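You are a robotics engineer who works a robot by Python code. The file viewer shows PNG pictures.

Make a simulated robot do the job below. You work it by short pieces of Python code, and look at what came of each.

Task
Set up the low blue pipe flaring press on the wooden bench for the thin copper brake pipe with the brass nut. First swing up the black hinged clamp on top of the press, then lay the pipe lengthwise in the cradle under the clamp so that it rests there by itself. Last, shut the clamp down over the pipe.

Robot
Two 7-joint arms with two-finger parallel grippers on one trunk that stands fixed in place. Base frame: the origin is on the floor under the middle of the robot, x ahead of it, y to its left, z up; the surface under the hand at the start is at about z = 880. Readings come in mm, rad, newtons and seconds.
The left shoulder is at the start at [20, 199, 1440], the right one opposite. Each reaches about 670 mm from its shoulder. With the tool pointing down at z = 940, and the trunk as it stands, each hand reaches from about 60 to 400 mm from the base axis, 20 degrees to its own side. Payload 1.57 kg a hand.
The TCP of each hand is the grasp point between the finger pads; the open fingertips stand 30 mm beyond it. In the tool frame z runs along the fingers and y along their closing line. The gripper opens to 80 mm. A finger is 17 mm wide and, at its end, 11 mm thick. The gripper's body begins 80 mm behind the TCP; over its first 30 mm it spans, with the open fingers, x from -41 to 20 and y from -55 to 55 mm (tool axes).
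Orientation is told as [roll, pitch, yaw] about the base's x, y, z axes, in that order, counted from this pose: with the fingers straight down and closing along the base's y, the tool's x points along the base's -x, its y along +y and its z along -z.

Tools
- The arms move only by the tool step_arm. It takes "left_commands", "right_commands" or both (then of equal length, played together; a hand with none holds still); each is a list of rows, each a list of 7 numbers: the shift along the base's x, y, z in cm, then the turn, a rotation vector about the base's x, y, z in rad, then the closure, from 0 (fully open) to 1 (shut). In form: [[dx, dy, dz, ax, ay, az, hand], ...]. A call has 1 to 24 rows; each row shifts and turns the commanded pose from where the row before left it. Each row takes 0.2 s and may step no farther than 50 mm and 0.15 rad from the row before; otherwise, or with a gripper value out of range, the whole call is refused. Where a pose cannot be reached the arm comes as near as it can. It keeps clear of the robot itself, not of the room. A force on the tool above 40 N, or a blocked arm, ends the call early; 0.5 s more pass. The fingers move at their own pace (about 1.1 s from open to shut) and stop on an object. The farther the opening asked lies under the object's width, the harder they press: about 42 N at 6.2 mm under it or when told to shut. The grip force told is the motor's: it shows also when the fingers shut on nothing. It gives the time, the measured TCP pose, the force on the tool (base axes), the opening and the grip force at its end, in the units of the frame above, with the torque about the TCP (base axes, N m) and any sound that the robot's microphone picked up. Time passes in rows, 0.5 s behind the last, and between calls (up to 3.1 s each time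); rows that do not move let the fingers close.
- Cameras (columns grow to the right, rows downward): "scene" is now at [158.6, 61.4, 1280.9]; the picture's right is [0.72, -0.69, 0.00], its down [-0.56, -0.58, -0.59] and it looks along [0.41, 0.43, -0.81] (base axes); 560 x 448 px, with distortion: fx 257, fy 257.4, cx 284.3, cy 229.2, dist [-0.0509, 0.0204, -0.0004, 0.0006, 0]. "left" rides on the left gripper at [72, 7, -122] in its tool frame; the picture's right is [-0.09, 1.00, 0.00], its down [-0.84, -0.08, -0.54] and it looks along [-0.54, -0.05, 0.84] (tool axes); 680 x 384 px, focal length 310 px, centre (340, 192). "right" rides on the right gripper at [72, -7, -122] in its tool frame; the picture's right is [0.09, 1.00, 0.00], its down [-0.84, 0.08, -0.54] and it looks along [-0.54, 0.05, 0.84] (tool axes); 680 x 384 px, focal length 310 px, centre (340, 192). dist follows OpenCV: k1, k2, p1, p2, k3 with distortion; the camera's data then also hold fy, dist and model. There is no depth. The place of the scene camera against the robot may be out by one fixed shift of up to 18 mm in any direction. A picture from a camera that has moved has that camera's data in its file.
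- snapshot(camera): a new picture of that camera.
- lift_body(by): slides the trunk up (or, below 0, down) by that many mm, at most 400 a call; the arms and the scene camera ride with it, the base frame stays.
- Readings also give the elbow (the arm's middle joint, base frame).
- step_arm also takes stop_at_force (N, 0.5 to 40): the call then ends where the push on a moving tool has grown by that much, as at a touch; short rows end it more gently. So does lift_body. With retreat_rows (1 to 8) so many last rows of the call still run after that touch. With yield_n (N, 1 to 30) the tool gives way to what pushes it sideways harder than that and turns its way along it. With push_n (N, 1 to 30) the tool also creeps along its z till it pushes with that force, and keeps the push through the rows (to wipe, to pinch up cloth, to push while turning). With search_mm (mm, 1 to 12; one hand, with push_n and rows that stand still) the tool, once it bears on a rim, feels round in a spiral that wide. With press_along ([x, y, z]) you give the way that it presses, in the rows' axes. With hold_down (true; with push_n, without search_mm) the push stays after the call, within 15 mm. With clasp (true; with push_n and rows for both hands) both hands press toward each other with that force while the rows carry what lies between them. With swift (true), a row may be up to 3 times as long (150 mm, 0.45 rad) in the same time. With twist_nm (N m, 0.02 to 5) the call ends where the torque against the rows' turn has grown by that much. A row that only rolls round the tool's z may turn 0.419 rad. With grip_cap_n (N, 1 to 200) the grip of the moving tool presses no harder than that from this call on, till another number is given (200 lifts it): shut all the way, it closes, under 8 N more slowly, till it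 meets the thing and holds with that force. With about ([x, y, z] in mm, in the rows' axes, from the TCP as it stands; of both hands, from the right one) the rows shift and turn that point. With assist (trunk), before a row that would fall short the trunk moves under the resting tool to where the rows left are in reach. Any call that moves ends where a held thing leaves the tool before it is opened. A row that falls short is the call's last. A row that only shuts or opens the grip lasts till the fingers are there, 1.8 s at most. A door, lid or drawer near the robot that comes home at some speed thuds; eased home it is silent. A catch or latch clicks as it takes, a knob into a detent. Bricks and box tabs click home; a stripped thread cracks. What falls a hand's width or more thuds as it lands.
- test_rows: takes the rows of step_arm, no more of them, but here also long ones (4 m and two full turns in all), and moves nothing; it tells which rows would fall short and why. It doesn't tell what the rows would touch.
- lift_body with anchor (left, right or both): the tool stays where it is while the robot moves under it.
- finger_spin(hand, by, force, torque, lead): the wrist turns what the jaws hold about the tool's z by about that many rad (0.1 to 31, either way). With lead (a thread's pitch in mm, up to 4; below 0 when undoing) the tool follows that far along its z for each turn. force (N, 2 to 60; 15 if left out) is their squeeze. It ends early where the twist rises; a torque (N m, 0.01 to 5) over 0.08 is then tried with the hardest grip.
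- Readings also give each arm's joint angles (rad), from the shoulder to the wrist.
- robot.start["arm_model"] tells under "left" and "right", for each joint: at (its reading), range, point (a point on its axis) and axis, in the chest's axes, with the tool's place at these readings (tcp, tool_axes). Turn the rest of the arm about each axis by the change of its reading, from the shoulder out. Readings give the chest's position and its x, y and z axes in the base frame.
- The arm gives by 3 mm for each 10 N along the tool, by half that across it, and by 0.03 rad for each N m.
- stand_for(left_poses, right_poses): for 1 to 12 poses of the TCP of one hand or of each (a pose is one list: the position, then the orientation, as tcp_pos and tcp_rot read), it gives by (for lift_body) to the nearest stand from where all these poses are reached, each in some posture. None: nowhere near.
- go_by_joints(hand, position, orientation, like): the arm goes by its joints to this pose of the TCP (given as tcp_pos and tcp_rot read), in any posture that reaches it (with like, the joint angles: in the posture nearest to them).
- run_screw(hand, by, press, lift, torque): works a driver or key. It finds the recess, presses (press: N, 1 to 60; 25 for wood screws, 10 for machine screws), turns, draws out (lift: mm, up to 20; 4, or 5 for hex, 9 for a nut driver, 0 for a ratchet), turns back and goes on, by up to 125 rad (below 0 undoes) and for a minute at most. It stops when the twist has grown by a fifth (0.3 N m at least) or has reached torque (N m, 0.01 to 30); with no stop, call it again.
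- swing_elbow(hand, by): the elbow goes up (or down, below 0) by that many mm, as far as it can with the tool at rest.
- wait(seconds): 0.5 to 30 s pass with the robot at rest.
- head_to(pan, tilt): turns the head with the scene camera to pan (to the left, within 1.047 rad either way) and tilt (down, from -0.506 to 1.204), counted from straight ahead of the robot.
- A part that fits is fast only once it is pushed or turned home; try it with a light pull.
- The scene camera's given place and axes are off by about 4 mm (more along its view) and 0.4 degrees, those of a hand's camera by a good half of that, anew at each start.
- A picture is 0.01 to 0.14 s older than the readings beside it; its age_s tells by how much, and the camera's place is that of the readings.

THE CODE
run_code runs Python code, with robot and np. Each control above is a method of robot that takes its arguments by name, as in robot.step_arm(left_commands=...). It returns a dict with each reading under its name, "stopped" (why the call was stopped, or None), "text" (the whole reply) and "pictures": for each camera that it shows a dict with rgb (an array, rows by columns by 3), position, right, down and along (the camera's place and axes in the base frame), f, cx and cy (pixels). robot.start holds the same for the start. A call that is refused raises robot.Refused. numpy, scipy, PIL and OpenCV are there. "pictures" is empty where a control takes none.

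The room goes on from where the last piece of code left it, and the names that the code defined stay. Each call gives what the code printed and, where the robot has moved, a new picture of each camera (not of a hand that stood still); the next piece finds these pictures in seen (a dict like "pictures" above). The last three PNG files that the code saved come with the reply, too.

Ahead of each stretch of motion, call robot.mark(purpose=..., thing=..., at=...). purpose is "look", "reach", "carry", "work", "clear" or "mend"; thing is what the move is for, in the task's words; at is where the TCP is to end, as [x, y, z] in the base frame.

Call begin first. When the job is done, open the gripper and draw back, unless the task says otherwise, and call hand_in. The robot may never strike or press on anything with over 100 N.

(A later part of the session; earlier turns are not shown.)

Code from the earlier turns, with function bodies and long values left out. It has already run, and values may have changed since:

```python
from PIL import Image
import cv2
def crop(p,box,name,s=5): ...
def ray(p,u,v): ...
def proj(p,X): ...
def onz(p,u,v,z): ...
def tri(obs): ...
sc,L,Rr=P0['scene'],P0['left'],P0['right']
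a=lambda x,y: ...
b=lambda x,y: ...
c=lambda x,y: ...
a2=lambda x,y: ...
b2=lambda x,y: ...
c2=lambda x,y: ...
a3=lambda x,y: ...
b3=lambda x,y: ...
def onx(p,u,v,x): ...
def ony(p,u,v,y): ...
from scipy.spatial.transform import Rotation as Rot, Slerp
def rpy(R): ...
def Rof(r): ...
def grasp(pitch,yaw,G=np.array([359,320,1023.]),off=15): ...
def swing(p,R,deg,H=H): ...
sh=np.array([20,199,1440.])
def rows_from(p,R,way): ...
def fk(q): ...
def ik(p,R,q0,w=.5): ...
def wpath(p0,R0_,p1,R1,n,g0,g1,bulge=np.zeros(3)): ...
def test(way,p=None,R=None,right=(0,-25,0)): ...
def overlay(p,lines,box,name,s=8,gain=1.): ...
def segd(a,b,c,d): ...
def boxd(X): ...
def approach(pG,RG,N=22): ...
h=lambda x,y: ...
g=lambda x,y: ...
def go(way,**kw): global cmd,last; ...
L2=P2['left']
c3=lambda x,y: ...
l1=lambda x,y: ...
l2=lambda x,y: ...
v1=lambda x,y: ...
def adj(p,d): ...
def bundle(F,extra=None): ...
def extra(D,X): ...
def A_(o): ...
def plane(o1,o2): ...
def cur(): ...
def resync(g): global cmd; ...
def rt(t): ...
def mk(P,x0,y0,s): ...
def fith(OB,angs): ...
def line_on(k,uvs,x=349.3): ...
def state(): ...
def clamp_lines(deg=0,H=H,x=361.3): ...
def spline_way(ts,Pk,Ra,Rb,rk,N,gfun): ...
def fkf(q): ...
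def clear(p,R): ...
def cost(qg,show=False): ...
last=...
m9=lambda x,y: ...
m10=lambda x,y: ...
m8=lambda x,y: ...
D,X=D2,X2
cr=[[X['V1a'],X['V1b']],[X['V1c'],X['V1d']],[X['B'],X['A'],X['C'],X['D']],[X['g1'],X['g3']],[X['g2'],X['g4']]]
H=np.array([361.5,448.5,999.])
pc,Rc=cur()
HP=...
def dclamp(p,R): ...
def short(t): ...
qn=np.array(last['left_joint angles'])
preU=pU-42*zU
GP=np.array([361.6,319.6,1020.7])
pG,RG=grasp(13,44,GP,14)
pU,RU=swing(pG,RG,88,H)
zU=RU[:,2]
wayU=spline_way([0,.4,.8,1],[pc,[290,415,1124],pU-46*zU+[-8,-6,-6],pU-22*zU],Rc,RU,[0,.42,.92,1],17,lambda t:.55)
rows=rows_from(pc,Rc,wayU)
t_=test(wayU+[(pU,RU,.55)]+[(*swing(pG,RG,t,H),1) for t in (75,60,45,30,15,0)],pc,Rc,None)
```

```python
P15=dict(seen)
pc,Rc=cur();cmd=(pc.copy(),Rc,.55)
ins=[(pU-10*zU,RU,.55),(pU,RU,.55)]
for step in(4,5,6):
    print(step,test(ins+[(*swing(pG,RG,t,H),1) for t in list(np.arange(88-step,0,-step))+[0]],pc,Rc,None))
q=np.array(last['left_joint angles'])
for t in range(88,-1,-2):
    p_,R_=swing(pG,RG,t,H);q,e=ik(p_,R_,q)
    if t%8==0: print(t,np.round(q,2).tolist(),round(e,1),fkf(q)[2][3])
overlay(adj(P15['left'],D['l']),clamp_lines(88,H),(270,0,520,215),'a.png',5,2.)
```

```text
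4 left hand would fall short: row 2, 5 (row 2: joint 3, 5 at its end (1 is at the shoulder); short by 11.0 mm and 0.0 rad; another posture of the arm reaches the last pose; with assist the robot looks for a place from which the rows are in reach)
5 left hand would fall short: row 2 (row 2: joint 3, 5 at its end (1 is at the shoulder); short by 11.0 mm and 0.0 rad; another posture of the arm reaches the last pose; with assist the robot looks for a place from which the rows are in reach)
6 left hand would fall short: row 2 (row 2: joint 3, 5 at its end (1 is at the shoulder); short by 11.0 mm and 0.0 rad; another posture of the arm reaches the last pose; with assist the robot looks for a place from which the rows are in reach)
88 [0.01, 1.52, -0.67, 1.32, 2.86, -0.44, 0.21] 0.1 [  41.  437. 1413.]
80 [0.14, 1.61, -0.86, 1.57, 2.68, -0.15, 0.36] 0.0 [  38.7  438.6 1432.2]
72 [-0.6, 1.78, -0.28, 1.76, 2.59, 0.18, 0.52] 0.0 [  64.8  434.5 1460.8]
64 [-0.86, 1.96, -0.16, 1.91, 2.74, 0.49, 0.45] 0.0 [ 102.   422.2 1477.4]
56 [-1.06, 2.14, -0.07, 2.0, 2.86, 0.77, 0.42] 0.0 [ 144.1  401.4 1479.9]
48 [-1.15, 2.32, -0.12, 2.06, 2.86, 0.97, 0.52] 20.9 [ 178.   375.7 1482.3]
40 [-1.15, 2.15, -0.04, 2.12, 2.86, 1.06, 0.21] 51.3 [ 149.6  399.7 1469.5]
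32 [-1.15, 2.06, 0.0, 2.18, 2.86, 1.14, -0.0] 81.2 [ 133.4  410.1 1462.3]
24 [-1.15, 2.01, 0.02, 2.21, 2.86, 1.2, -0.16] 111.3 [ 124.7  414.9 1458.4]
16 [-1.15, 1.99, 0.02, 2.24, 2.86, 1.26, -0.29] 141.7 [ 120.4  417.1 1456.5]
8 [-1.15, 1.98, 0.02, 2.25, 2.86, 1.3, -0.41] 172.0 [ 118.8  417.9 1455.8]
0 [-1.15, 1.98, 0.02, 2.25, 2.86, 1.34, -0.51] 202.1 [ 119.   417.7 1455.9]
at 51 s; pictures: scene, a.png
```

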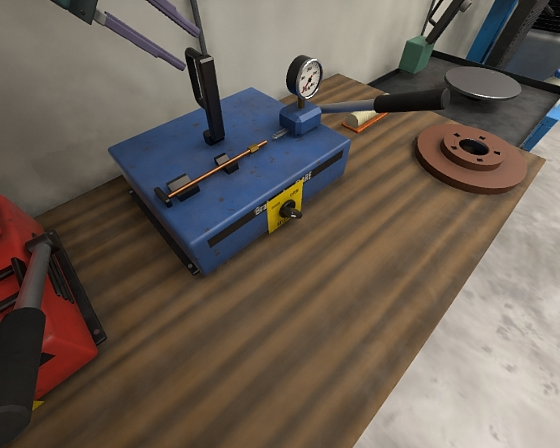

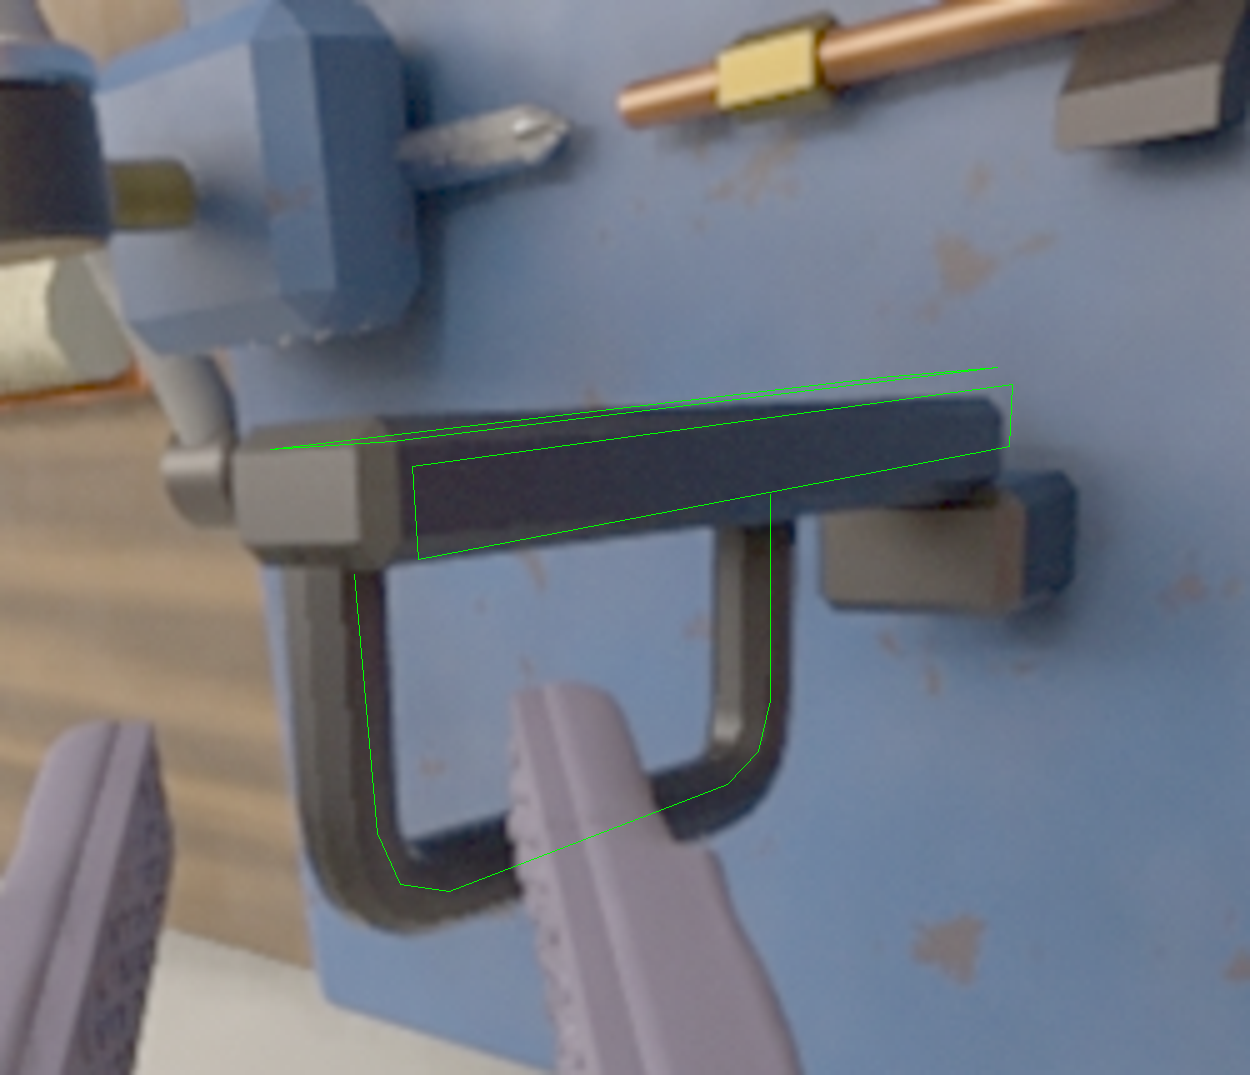

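```python
robot.mark(purpose='reach',thing='black hinged clamp',at=[float(v) for v in pU])
last=robot.swing_elbow(hand='left',by=-130)
print('\n'.join(l for l in last['text'].split('\n') if not l.startswith('right')))
pc,Rc=cur();cmd=(pc.copy(),Rc,.55)
for step in(4,5,6):
    print(step,test(ins+[(*swing(pG,RG,t,H),1) for t in list(np.arange(88-step,0,-step))+[0]],pc,Rc,None))
q=np.array(last['left_joint angles'])
for t in range(88,-1,-2):
    p_,R_=swing(pG,RG,t,H);q,e=ik(p_,R_,q)
    if t%8==0: print(t,np.round(q,2).tolist(),round(e,1),fkf(q)[2][3])
```

```text
time: 52.3
left_tcp_pos: [338.2, 472.8, 1153.1]
left_tcp_rot: [-0.81, 0.12, 1.405]
left_wrist_force: [-0.5, 0.4, -0.2]
left_ft_torque: [-0.03, -0.03, 0.02]
left_grip_width: 36.3
left_gripper_force: 0.0
left_joint angles: [1.33, 1.635, -1.984, 1.401, 2.854, -0.445, 0.23]
left_elbow: [24.6, 440.6, 1428.8]
left hand out of reach, approached as far as the arm can: row 1
trunk travel left (down, up): [-815.0, 425.0]
chest position: [-0.9, -0.5, 1437.2]
chest axes: [[1.0, 0.0, 0.0], [0.0, 1.0, 0.0], [0.0, 0.0, 1.0]]
head pan, tilt: [0.808, 0.937]
4 left hand would fall short: row 2, 5 (row 2: joint 3, 5 at its end (1 is at the shoulder); short by 8.0 mm and 0.0 rad; another posture of the arm reaches the last pose; with assist the robot looks for a place from which the rows are in reach)
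5 left hand would fall short: row 2 (row 2: joint 3, 5 at its end (1 is at the shoulder); short by 8.0 mm and 0.0 rad; another posture of the arm reaches the last pose; with assist the robot looks for a place from which the rows are in reach)
6 left hand would fall short: row 2 (row 2: joint 3, 5 at its end (1 is at the shoulder); short by 8.0 mm and 0.0 rad; another posture of the arm reaches the last pose; with assist the robot looks for a place from which the rows are in reach)
88 [0.01, 1.52, -0.67, 1.32, 2.86, -0.44, 0.21] 0.1 [  41.  437. 1413.]
80 [0.14, 1.61, -0.86, 1.57, 2.68, -0.15, 0.36] 0.0 [  38.7  438.6 1432.2]
72 [-0.6, 1.78, -0.28, 1.76, 2.59, 0.18, 0.52] 0.0 [  64.8  434.5 1460.8]
64 [-0.86, 1.96, -0.16, 1.91, 2.74, 0.49, 0.45] 0.0 [ 102.   422.2 1477.4]
56 [-1.06, 2.14, -0.07, 2.0, 2.86, 0.77, 0.42] 0.0 [ 144.1  401.4 1479.9]
48 [-1.15, 2.32, -0.12, 2.06, 2.86, 0.97, 0.52] 20.9 [ 178.   375.7 1482.3]
40 [-1.15, 2.15, -0.04, 2.12, 2.86, 1.06, 0.21] 51.3 [ 149.6  399.7 1469.5]
32 [-1.15, 2.06, 0.0, 2.18, 2.86, 1.14, -0.0] 81.2 [ 133.4  410.1 1462.3]
24 [-1.15, 2.01, 0.02, 2.21, 2.86, 1.2, -0.16] 111.3 [ 124.7  414.9 1458.4]
16 [-1.15, 1.99, 0.02, 2.24, 2.86, 1.26, -0.29] 141.7 [ 120.4  417.1 1456.5]
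8 [-1.15, 1.98, 0.02, 2.25, 2.86, 1.3, -0.41] 172.0 [ 118.8  417.9 1455.8]
0 [-1.15, 1.98, 0.02, 2.25, 2.86, 1.34, -0.51] 202.1 [ 119.   417.7 1455.9]
at 52 s; pictures: scene
```

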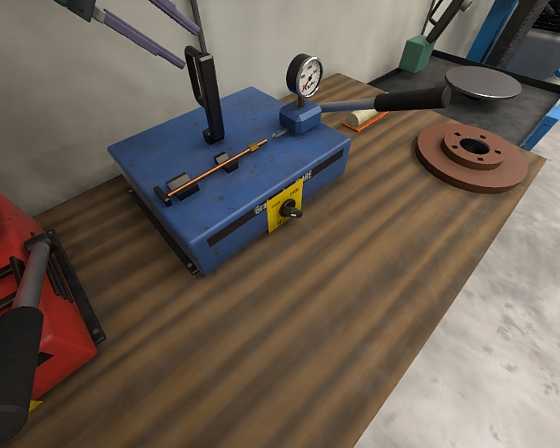

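```python
qn=np.array(last['left_joint angles']);chest=np.array(last['chest position'])
def insertion(pitch,yaw,n=5):
    pG_,RG_=grasp(pitch,yaw,GP,14);pU_,RU_=swing(pG_,RG_,87.5,H)
    g0=pc+14*Rc[:,2];g1=pU_+14*RU_[:,2];sl=Slerp([0,1],Rot.from_matrix([Rc,RU_]));out=[]
    for s in np.linspace(0,1,n+1)[1:]:
        Q=sl(min(1,1.25*s)).as_matrix();out.append((g0+(g1-g0)*s**1.5-14*Q[:,2],Q,.55))
    return pG_,RG_,out
for pitch,yaw in[(13,54),(13,60),(8,55),(10,60),(16,64),(5,50)]:
    pG_,RG_,ins=insertion(pitch,yaw)
    q=qn.copy()
    for w in ins:q,e=ik(w[0],w[1],q)
    print(pitch,yaw,np.round(q,2).tolist(),[short(test(ins+[(*swing(pG_,RG_,t,H),1) for t in list(np.arange(88-step,0,-step))+[-2]],pc,Rc,None)) for step in(5,7)],np.linalg.norm(pG_-210*RG_[:,2]-sh).round())
```

```text
13 54 [1.34, 1.51, -1.91, 1.3, 2.39, -0.55, 0.74] ['OK', 'OK'] 430.0
13 60 [1.39, 1.46, -1.9, 1.25, 2.22, -0.68, 0.92] ['OK', 'OK'] 441.0
8 55 [1.31, 1.54, -1.85, 1.43, 2.04, -0.48, 1.08] ['OK', 'OK'] 448.0
10 60 [1.37, 1.49, -1.86, 1.33, 2.06, -0.63, 1.08] ['OK', 'OK'] 451.0
16 64 [1.41, 1.38, -1.92, 1.1, 2.3, -0.83, 0.87] ['OK', 'OK'] 441.0
5 50 [1.22, 1.59, -1.81, 1.53, 1.94, -0.3, 1.17] ['OK', 'OK'] 449.0
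at 52 s; pictures: scene
```

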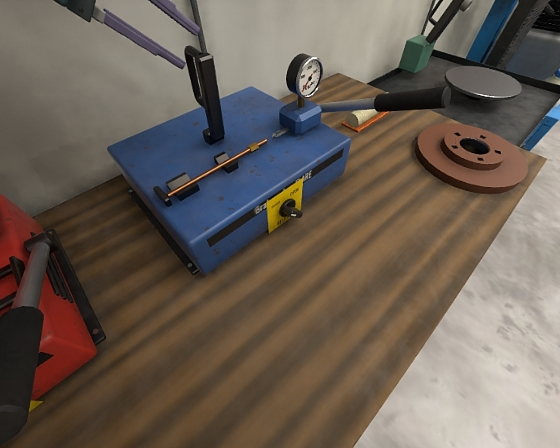

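```python
pG,RG,ins=insertion(15,62)
robot.mark(purpose='reach',thing='black hinged clamp',at=[float(v) for v in ins[-1][0]])
go(ins,stop_at_force=10)
pc,Rc=cur();print(pc+14*Rc[:,2],swing(GP,RG,87.5,H)[0])
for step in(4,5,6):
    print(step,test([(*swing(pG,RG,t,H),1) for t in list(np.arange(88-step,0,-step))+[-1]],pc,Rc,None))
q=np.array(last['left_joint angles'])
for t in range(88,-1,-2):
    p_,R_=swing(pG,RG,t,H);q,e=ik(p_,R_,q)
    if t%8==0: print(t,np.round(q,2).tolist(),round(e,1),fkf(q)[2][3])
```

```text
stopped: None | aim [ 355.3  467.7 1140.8] [-0.498, 0.187, 1.447]
time: 53.9
left_tcp_pos: [354.5, 467.5, 1141.3]
left_tcp_rot: [-0.5, 0.184, 1.451]
left_wrist_force: [0.5, 0.3, -0.1]
left_ft_torque: [0.0, 0.0, 0.02]
left_grip_width: 36.3
left_gripper_force: 0.0
left_joint angles: [1.332, 1.428, -1.829, 1.176, 2.253, -0.761, 0.895]
left_elbow: [80.5, 431.1, 1416.2]
left joints allow a turn about the tool's z of: [3.84, -2.094]
chest position: [-0.9, -0.5, 1437.2]
[ 360.9  464.5 1129.2] [ 361.6  464.6 1128.7]
4 every row is in reach
5 every row is in reach
6 every row is in reach
88 [1.33, 1.41, -1.82, 1.14, 2.29, -0.79, 0.86] 0.0 [  78.1  430.8 1415.7]
80 [1.4, 1.49, -1.85, 1.44, 1.83, -0.67, 1.27] 0.0 [  62.2  434.7 1422.4]
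72 [1.42, 1.5, -1.86, 1.66, 1.36, -0.68, 1.71] 0.0 [  59.5  435.3 1423.3]
64 [1.4, 1.46, -1.88, 1.83, 0.97, -0.78, 2.07] 0.0 [  68.5  433.4 1420.8]
56 [1.37, 1.37, -1.89, 1.93, 0.71, -0.95, 2.32] 0.0 [  87.7  428.  1414.4]
48 [1.32, 1.24, -1.92, 1.97, 0.53, -1.15, 2.48] 0.0 [ 113.9  417.  1403.3]
40 [1.26, 1.09, -1.95, 1.95, 0.42, -1.34, 2.59] 0.0 [ 142.5  398.9 1387.2]
32 [1.2, 0.92, -1.99, 1.88, 0.36, -1.5, 2.66] 0.0 [ 168.2  373.8 1366.9]
24 [1.12, 0.75, -2.02, 1.74, 0.32, -1.63, 2.69] 0.0 [ 186.9  343.4 1343.7]
16 [1.04, 0.58, -2.05, 1.55, 0.3, -1.71, 2.7] 0.0 [ 196.8  309.3 1318.6]
8 [0.94, 0.4, -2.08, 1.28, 0.29, -1.74, 2.68] 0.0 [ 196.7  271.6 1292.1]
0 [0.81, 0.21, -2.12, 0.89, 0.28, -1.69, 2.64] 0.0 [ 183.   225.9 1263.1]
at 54 s; pictures: scene, left
```

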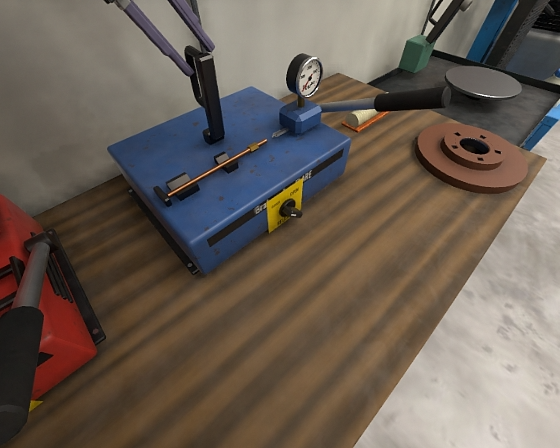

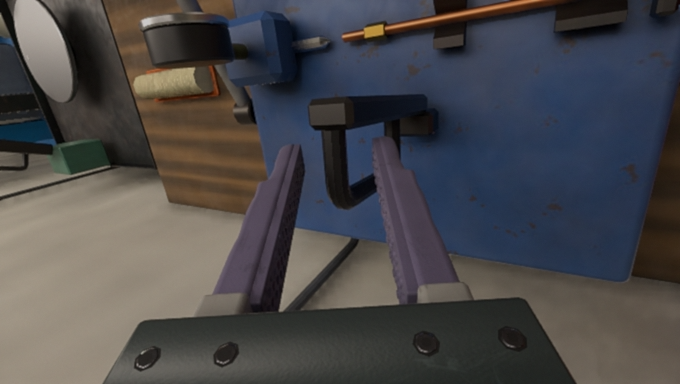

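```python
robot.mark(purpose='work',thing='black hinged clamp',at=[float(v) for v in pG])
go([(cmd[0],cmd[1],1)],grip_cap_n=18)
if 8<last['left_grip_width']<14:
    go([(*swing(pG,RG,t,H),1) for t in (85,81,76,71,66,61,56,51,46,41,36,31,26,21,16,12,9)],stop_at_force=32)
    state()
```

```text
stopped: None | aim [ 355.3  467.7 1140.8] [-0.498, 0.187, 1.447]
time: 55.7
left_tcp_pos: [354.3, 468.7, 1141.8]
left_tcp_rot: [-0.497, 0.185, 1.442]
left_wrist_force: [0.4, -1.6, 3.0]
left_mean force: [0.14, -0.21, 0.79]
left_ft_torque: [0.15, -0.06, -0.19]
left_grip_width: 11.9
left_gripper_force: 15.2
left_joint angles: [1.33, 1.421, -1.826, 1.159, 2.264, -0.777, 0.878]
left_elbow: [78.0, 433.1, 1416.3]
left joints allow a turn about the tool's z of: [3.84, -2.094]
chest position: [-0.8, -0.5, 1437.3]
stopped: None | aim [ 355.3  313.4 1046. ] [-0.187, -1.164, 1.259]
time: 64.0
left_tcp_pos: [355.8, 313.9, 1046.4]
left_tcp_rot: [-0.186, -1.171, 1.262]
left_wrist_force: [2.5, 1.8, 3.8]
left_ft_torque: [0.18, -0.11, -0.01]
left_grip_width: 11.8
left_gripper_force: 17.6
left_joint angles: [0.935, 0.426, -2.053, 1.312, 0.269, -1.752, 2.672]
left_elbow: [197.9, 278.0, 1293.8]
left joints allow a turn about the tool's z of: [5.934, -1.047]
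chest position: [-0.3, 0.3, 1437.4]
angle 9.0 radius 130.3 [ 362.1  325.2 1041. ]
radial -0.5 tangential(opening +) 4.2 x 2.5 moment about hinge (closing +) -0.42 turn [-8.6 -0.1  0.2]
at 64 s; pictures: scene, left
```

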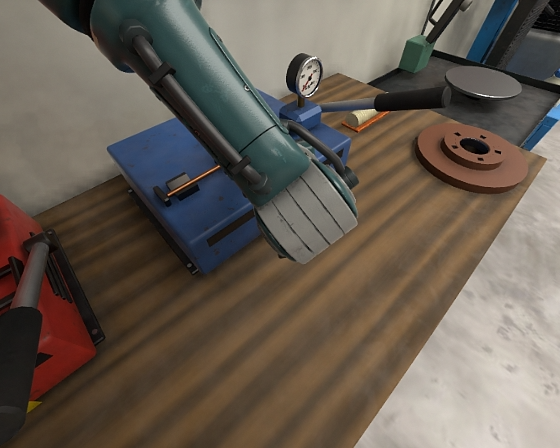

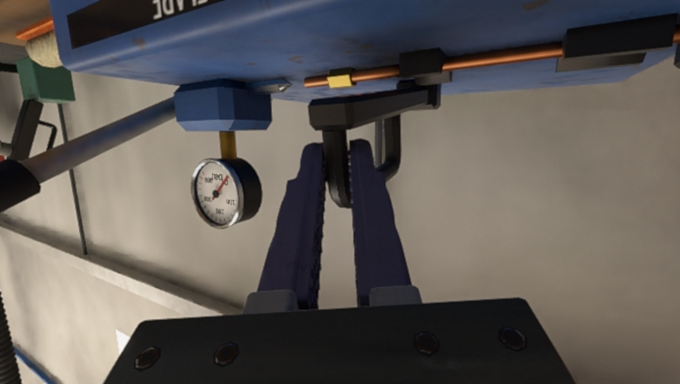

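```python
P16=dict(seen)
go([(*swing(pG,RG,t,H),1) for t in (7,5,3.5,2.5,1.7,1,.4,-.2,-.8,-1.4,-2)],stop_at_force=16,grip_cap_n=30)
state();
```

```text
stopped: stopped in row 11 (left hand): the force on the tool changed by as much as was asked; the commanded pose now lies on the row's line, as far along as the tool got | aim [ 355.3  306.9 1019.4] [0.071, -1.339, 1.013]
time: 66.8
left_tcp_pos: [355.5, 307.2, 1026.5]
left_tcp_rot: [-0.001, -1.339, 1.087]
left_wrist_force: [3.8, 0.1, -0.1]
left_ft_torque: [0.13, -0.27, -0.02]
left_grip_width: 11.7
left_gripper_force: 25.7
left_joint angles: [0.782, 0.192, -2.08, 0.85, 0.232, -1.703, 2.62]
left_elbow: [179.5, 221.0, 1255.8]
left joints allow a turn about the tool's z of: [5.76, -0.524]
chest position: [-0.3, 0.1, 1437.2]
heard: click
stopped in row 11 (left hand): the force on the tool changed by as much as was asked; the commanded pose now lies on the row's line, as far along as the tool got
angle 0.8 radius 131.5 [ 361.9  319.3 1023.3]
radial -0.1 tangential(opening +) -0.1 x 3.8 moment about hinge (closing +) 0.14 turn [ 1.5 -0.8  0.2]
at 67 s; pictures: scene, left
```

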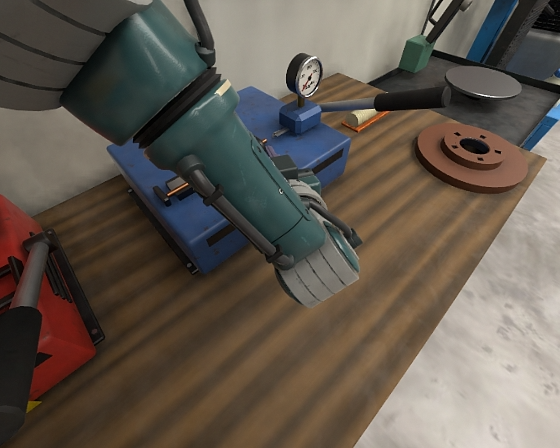

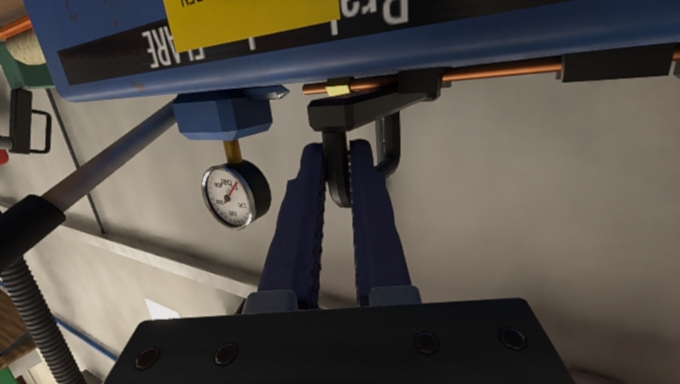

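```python
P17=dict(seen)
overlay(adj(P17['left'],D['l']),clamp_lines(0,H)+cr+[[[442.7,389.6,987],[470,389.6,987]]],(260,50,470,215),'a.png',6,2.2)
overlay(adj(L2,D['l']),clamp_lines(0,H)+cr,(300,25,520,190),'b.png',5,2.2)
resync(1)
z_=cmd[1][:,2]
endp=np.array([300,262,1150.]);Rend=Rof([0,-.6,.45])
wayE=[(cmd[0],cmd[1],.5)]+spline_way([0,.25,.55,1],[cmd[0],cmd[0]-36*z_,cmd[0]-52*z_+[-10,0,45],endp],cmd[1],Rend,[0,0,.3,1],13,lambda t:.5*(1-np.clip((t-.25)/.5,0,1)))
rows=rows_from(cmd[0],cmd[1],wayE);print(max(np.linalg.norm(r[3:6]) for r in rows))
print(test(wayE,cmd[0],cmd[1],None))
q=np.array(last['left_joint angles'])
for w in wayE:
    q,e=ik(w[0],w[1],q);print(w[0],'tip',w[0]+30*w[1][:,2],'wrist',w[0]-210*w[1][:,2],round(boxd(w[0]+w[1]@np.array([72,7,-122]))),round(e))
print([proj(sc,endp+Rend@np.array(v)) for v in([0,0,30],[0,0,-100],[72,7,-122])])
```

```text
0.13539716982188071
every row is in reach
[ 354.8  306.9 1026.6] tip [ 368.3  332.8 1019.5] wrist [ 260.1  126.3 1076.3] 103 0
[ 349.6  295.2 1027.6] tip [ 363.2  321.  1020.5] wrist [ 254.9  114.5 1077.3] 114 0
[ 344.6  285.  1030.3] tip [ 358.1  310.9 1023.2] wrist [ 249.8  104.3 1080. ] 125 0
[ 339.7  277.4 1034.1] tip [ 353.3  303.2 1026.9] wrist [ 245.    96.7 1083.8] 132 0
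[ 335.1  272.1 1040.5] tip [ 348.8  297.7 1033. ] wrist [ 238.8   92.9 1092.9] 138 0
[ 330.5  267.4 1052.9] tip [ 345.   292.1 1044. ] wrist [ 229.    94.4 1115.1] 144 0
[ 326.1  263.9 1067.9] tip [ 341.5  287.2 1057. ] wrist [ 218.3  100.6 1144.1] 153 0
[ 321.9  262.2 1082. ] tip [ 338.1  284.  1069.1] wrist [ 208.9  110.2 1172.6] 161 0
[ 318.   262.1 1094. ] tip [ 334.6  282.2 1079.1] wrist [ 201.4  121.6 1197.7] 170 0
[ 314.1  262.1 1105.6] tip [ 331.1  280.2 1088.8] wrist [ 195.2  135.2 1223.3] 181 0
[ 310.3  262.1 1117.1] tip [ 327.4  277.9 1098.2] wrist [ 190.7  150.9 1249.1] 193 0
[ 306.7  262.  1128.3] tip [ 323.6  275.3 1107.4] wrist [ 188.6  168.8 1274.8] 207 0
[ 303.3  262.  1139.3] tip [ 319.6  272.5 1116.4] wrist [ 189.3  188.7 1299.7] 223 0
[ 300.  262. 1150.] tip [ 315.3  269.4 1125.2] wrist [ 193.2  210.4 1323.3] 240 0
[array([256.4, 122.9]), array([191.6,  23.8]), array([116.3, 116.9])]
at 67 s; pictures: scene, a.png, b.png
```

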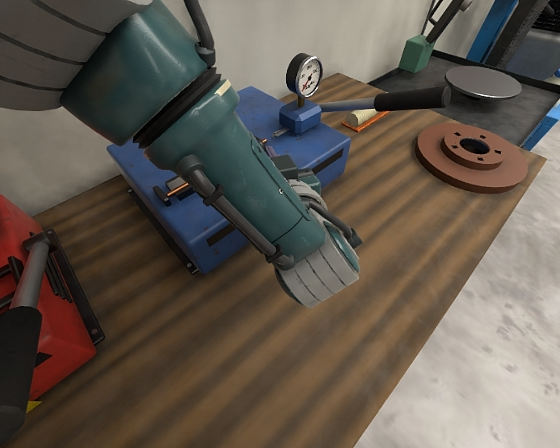

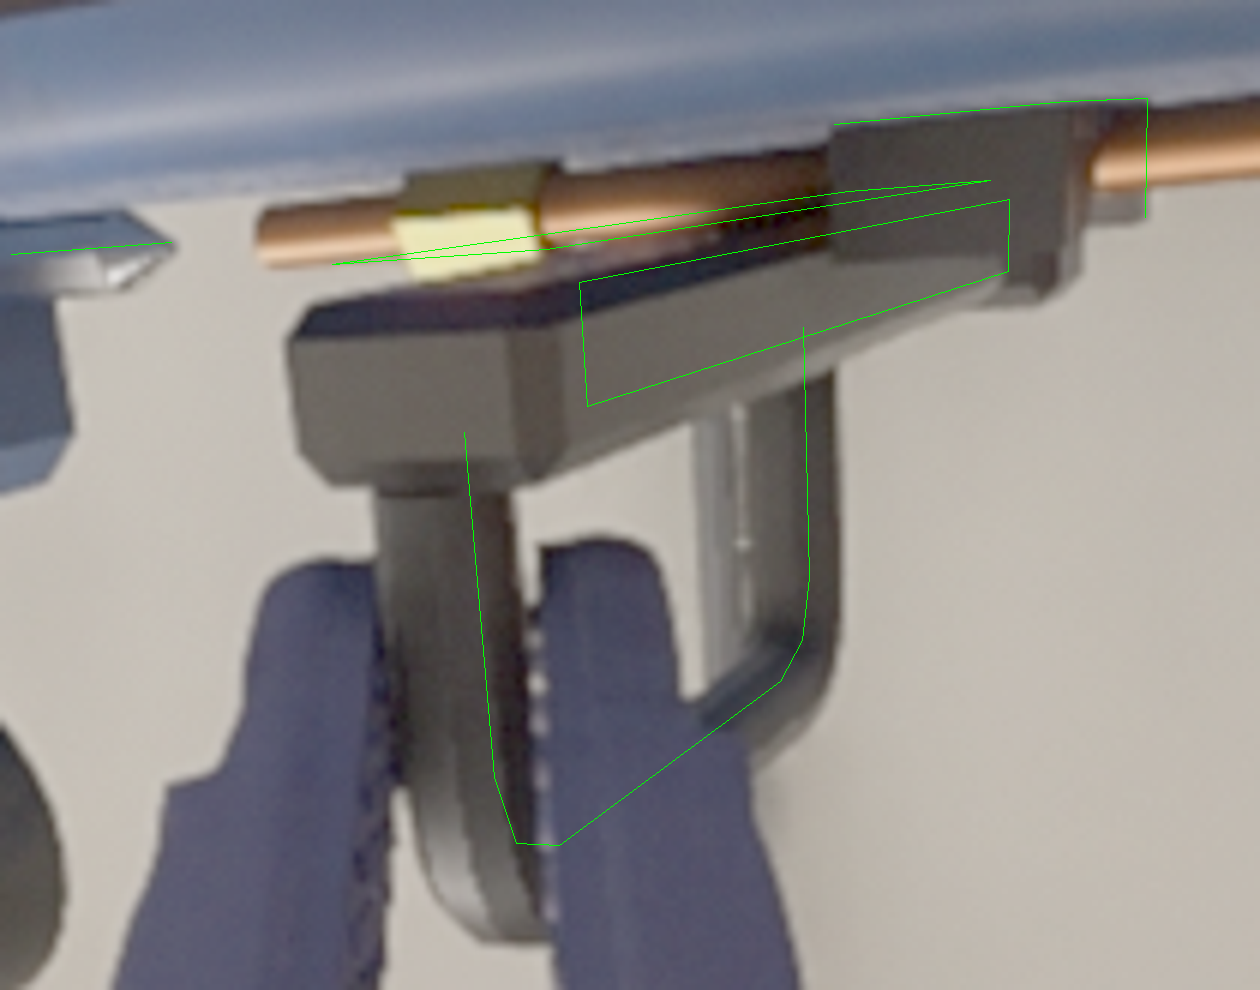

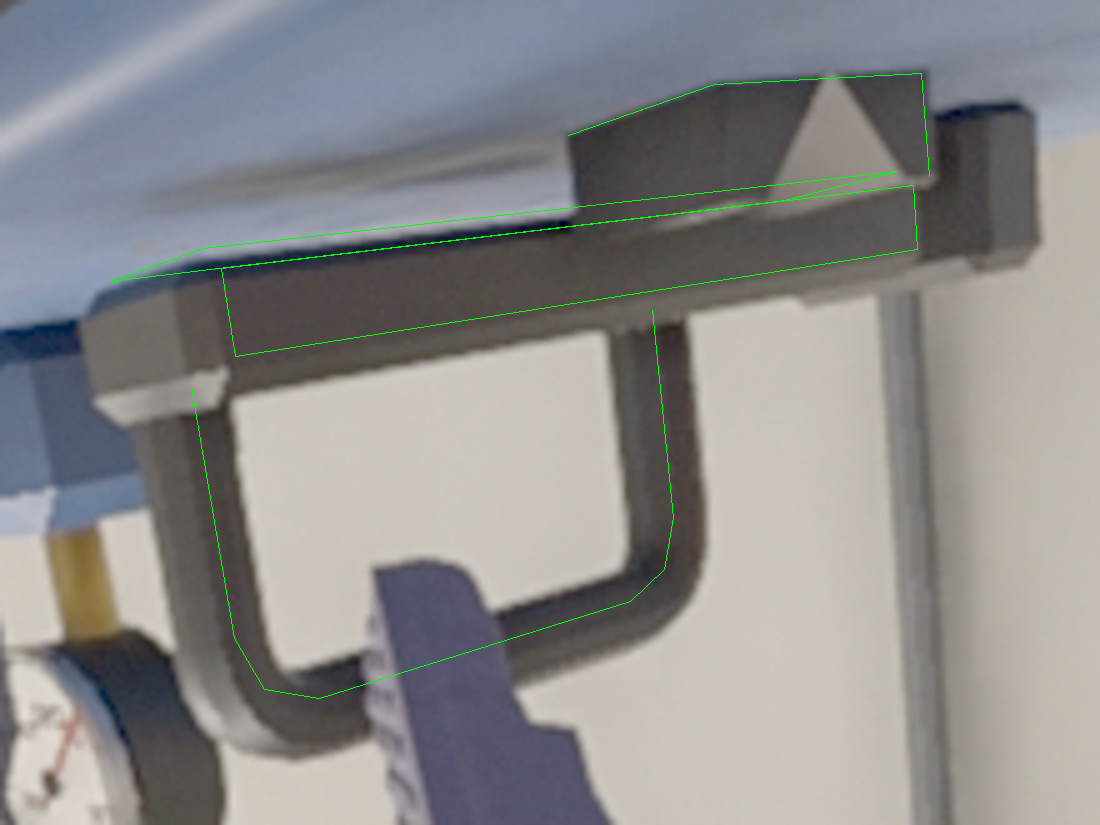

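```python
endp=np.array([285,300,1165.]);Rend=Rof([0,-.25,.3])
wayE=[(cmd[0],cmd[1],.5)]+spline_way([0,.2,.5,1],[cmd[0],cmd[0]-34*z_,cmd[0]-42*z_+[-14,0,48],endp],cmd[1],Rend,[0,0,.33,1],15,lambda t:.5*(1-np.clip((t-.3)/.5,0,1)))
rows=rows_from(cmd[0],cmd[1],wayE);mx=max(np.linalg.norm(r[3:6]) for r in rows)
t_=test(wayE,cmd[0],cmd[1],None);print(mx,t_)
def dh(w):
    o=40*(1-w[2]);Xs=w[0]+np.array([[x,s*(o+d),z] for x in(-9,9) for s in(1,-1) for d in(0,11) for z in(30,15,0)])@w[1].T
    return round(np.linalg.norm(np.maximum(np.maximum(np.array([355,313,980])-Xs,Xs-np.array([368,450,1048])),0),axis=1).min())
print([dh(w) for w in wayE])
if t_.startswith('every') and mx<.15 and min(dh(w) for w in wayE[3:])>10:
    robot.mark(purpose='clear',thing='black hinged clamp',at=[float(v) for v in endp])
    go(wayE)
```

```text
0.12853538390068606 every row is in reach
[3, 9, 14, 17, 20, 25, 32, 41, 49, 57, 65, 73, 82, 90, 100, 110]
stopped: None | aim [ 285.  300. 1165.] [0.0, -0.25, 0.3]
time: 70.8
left_tcp_pos: [284.3, 298.7, 1164.9]
left_tcp_rot: [0.0, -0.255, 0.289]
left_wrist_force: [0.0, -0.3, -0.5]
left_ft_torque: [-0.02, 0.04, 0.01]
left_grip_width: 79.6
left_gripper_force: 0.0
left_joint angles: [1.621, 1.422, -1.958, 2.278, 1.105, -1.222, 1.246]
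left_elbow: [77.7, 431.0, 1434.3]
left joints allow a turn about the tool's z of: [4.189, -1.745]
chest position: [-1.2, -0.8, 1437.7]
at 71 s; pictures: scene, left
```

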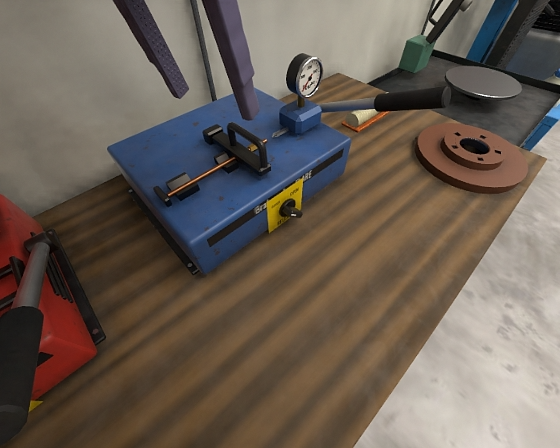

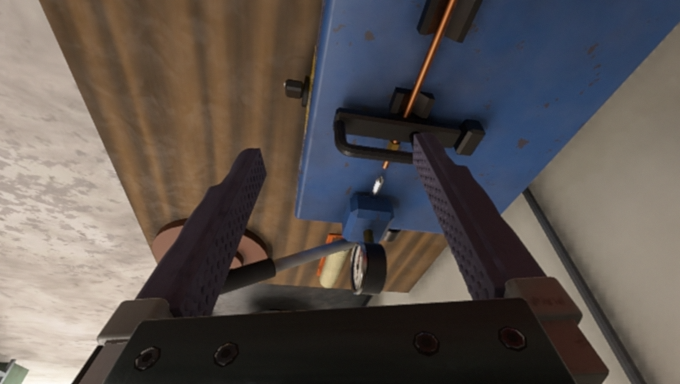

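```python
A0=sc['rgb'];B0=seen['scene']['rgb']
g0=cv2.cvtColor(A0,cv2.COLOR_RGB2GRAY).astype('float32');g1=cv2.cvtColor(B0,cv2.COLOR_RGB2GRAY).astype('float32')
m=np.ones(g0.shape,'uint8');m[:125,100:270]=0;m[:110,470:]=0;m[115:205,160:280]=0
_,W=cv2.findTransformECC(g0,g1,np.eye(3,dtype='float32'),cv2.MOTION_HOMOGRAPHY,(3,100,1e-6),m,3)
Bw=cv2.warpPerspective(B0,W,(560,448),flags=cv2.INTER_CUBIC+cv2.WARP_INVERSE_MAP)
Image.fromarray(np.hstack([A0[95:240,145:325],Bw[95:240,145:325]])).resize((1440,580),Image.BICUBIC).save('a.png')
Image.fromarray(np.clip(3*np.abs(A0.astype(int)-Bw),0,255).astype('uint8')).resize((1120,896)).save('b.png')
```

```text
at 71 s; pictures: a.png, b.png
```

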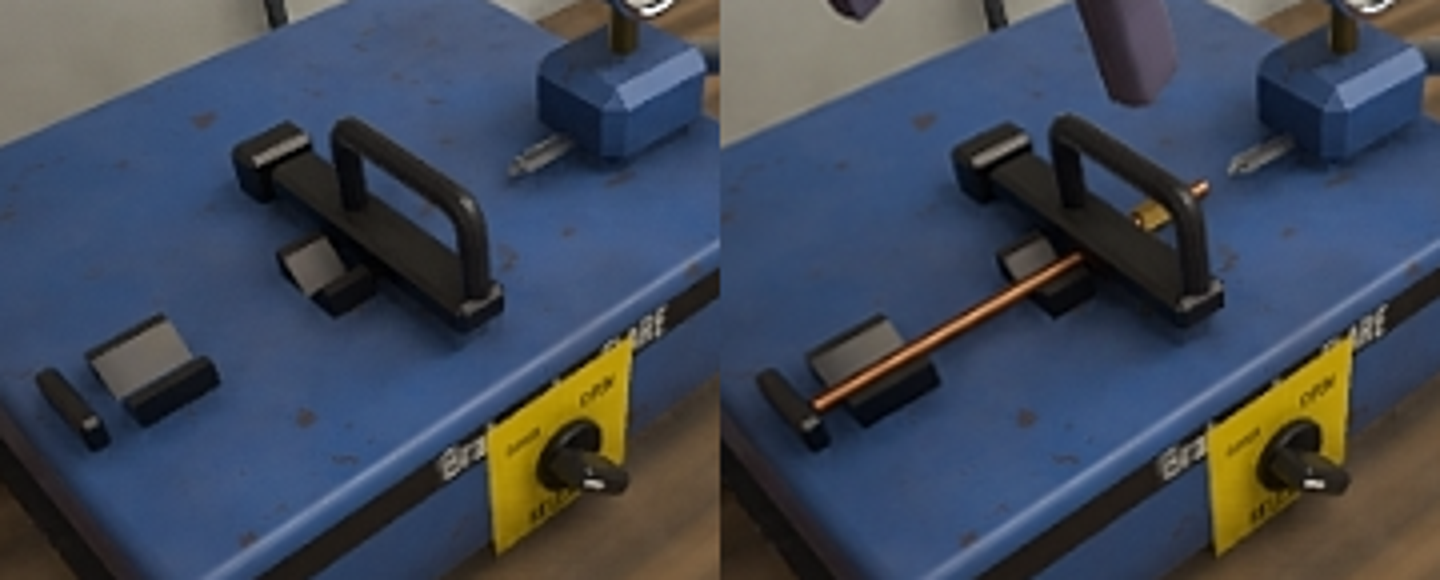

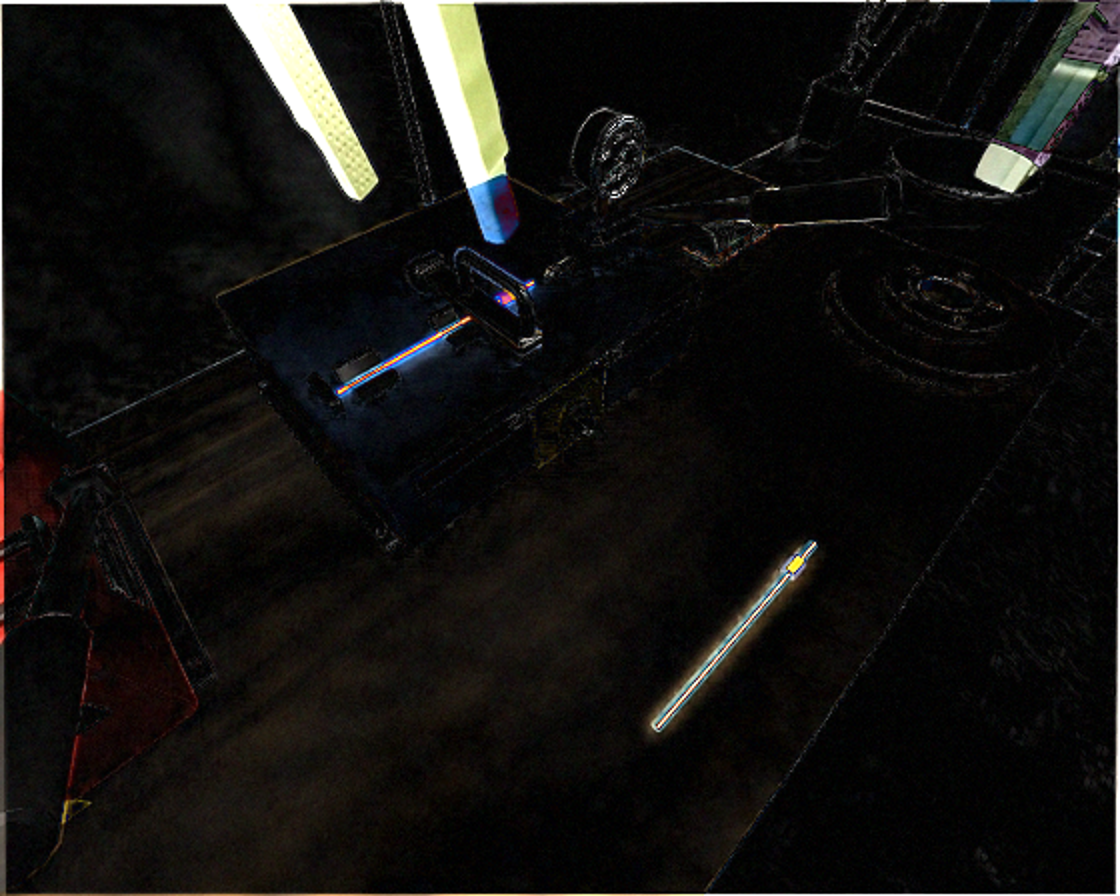

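Request:
hand_in()

```text
Handed in.
```

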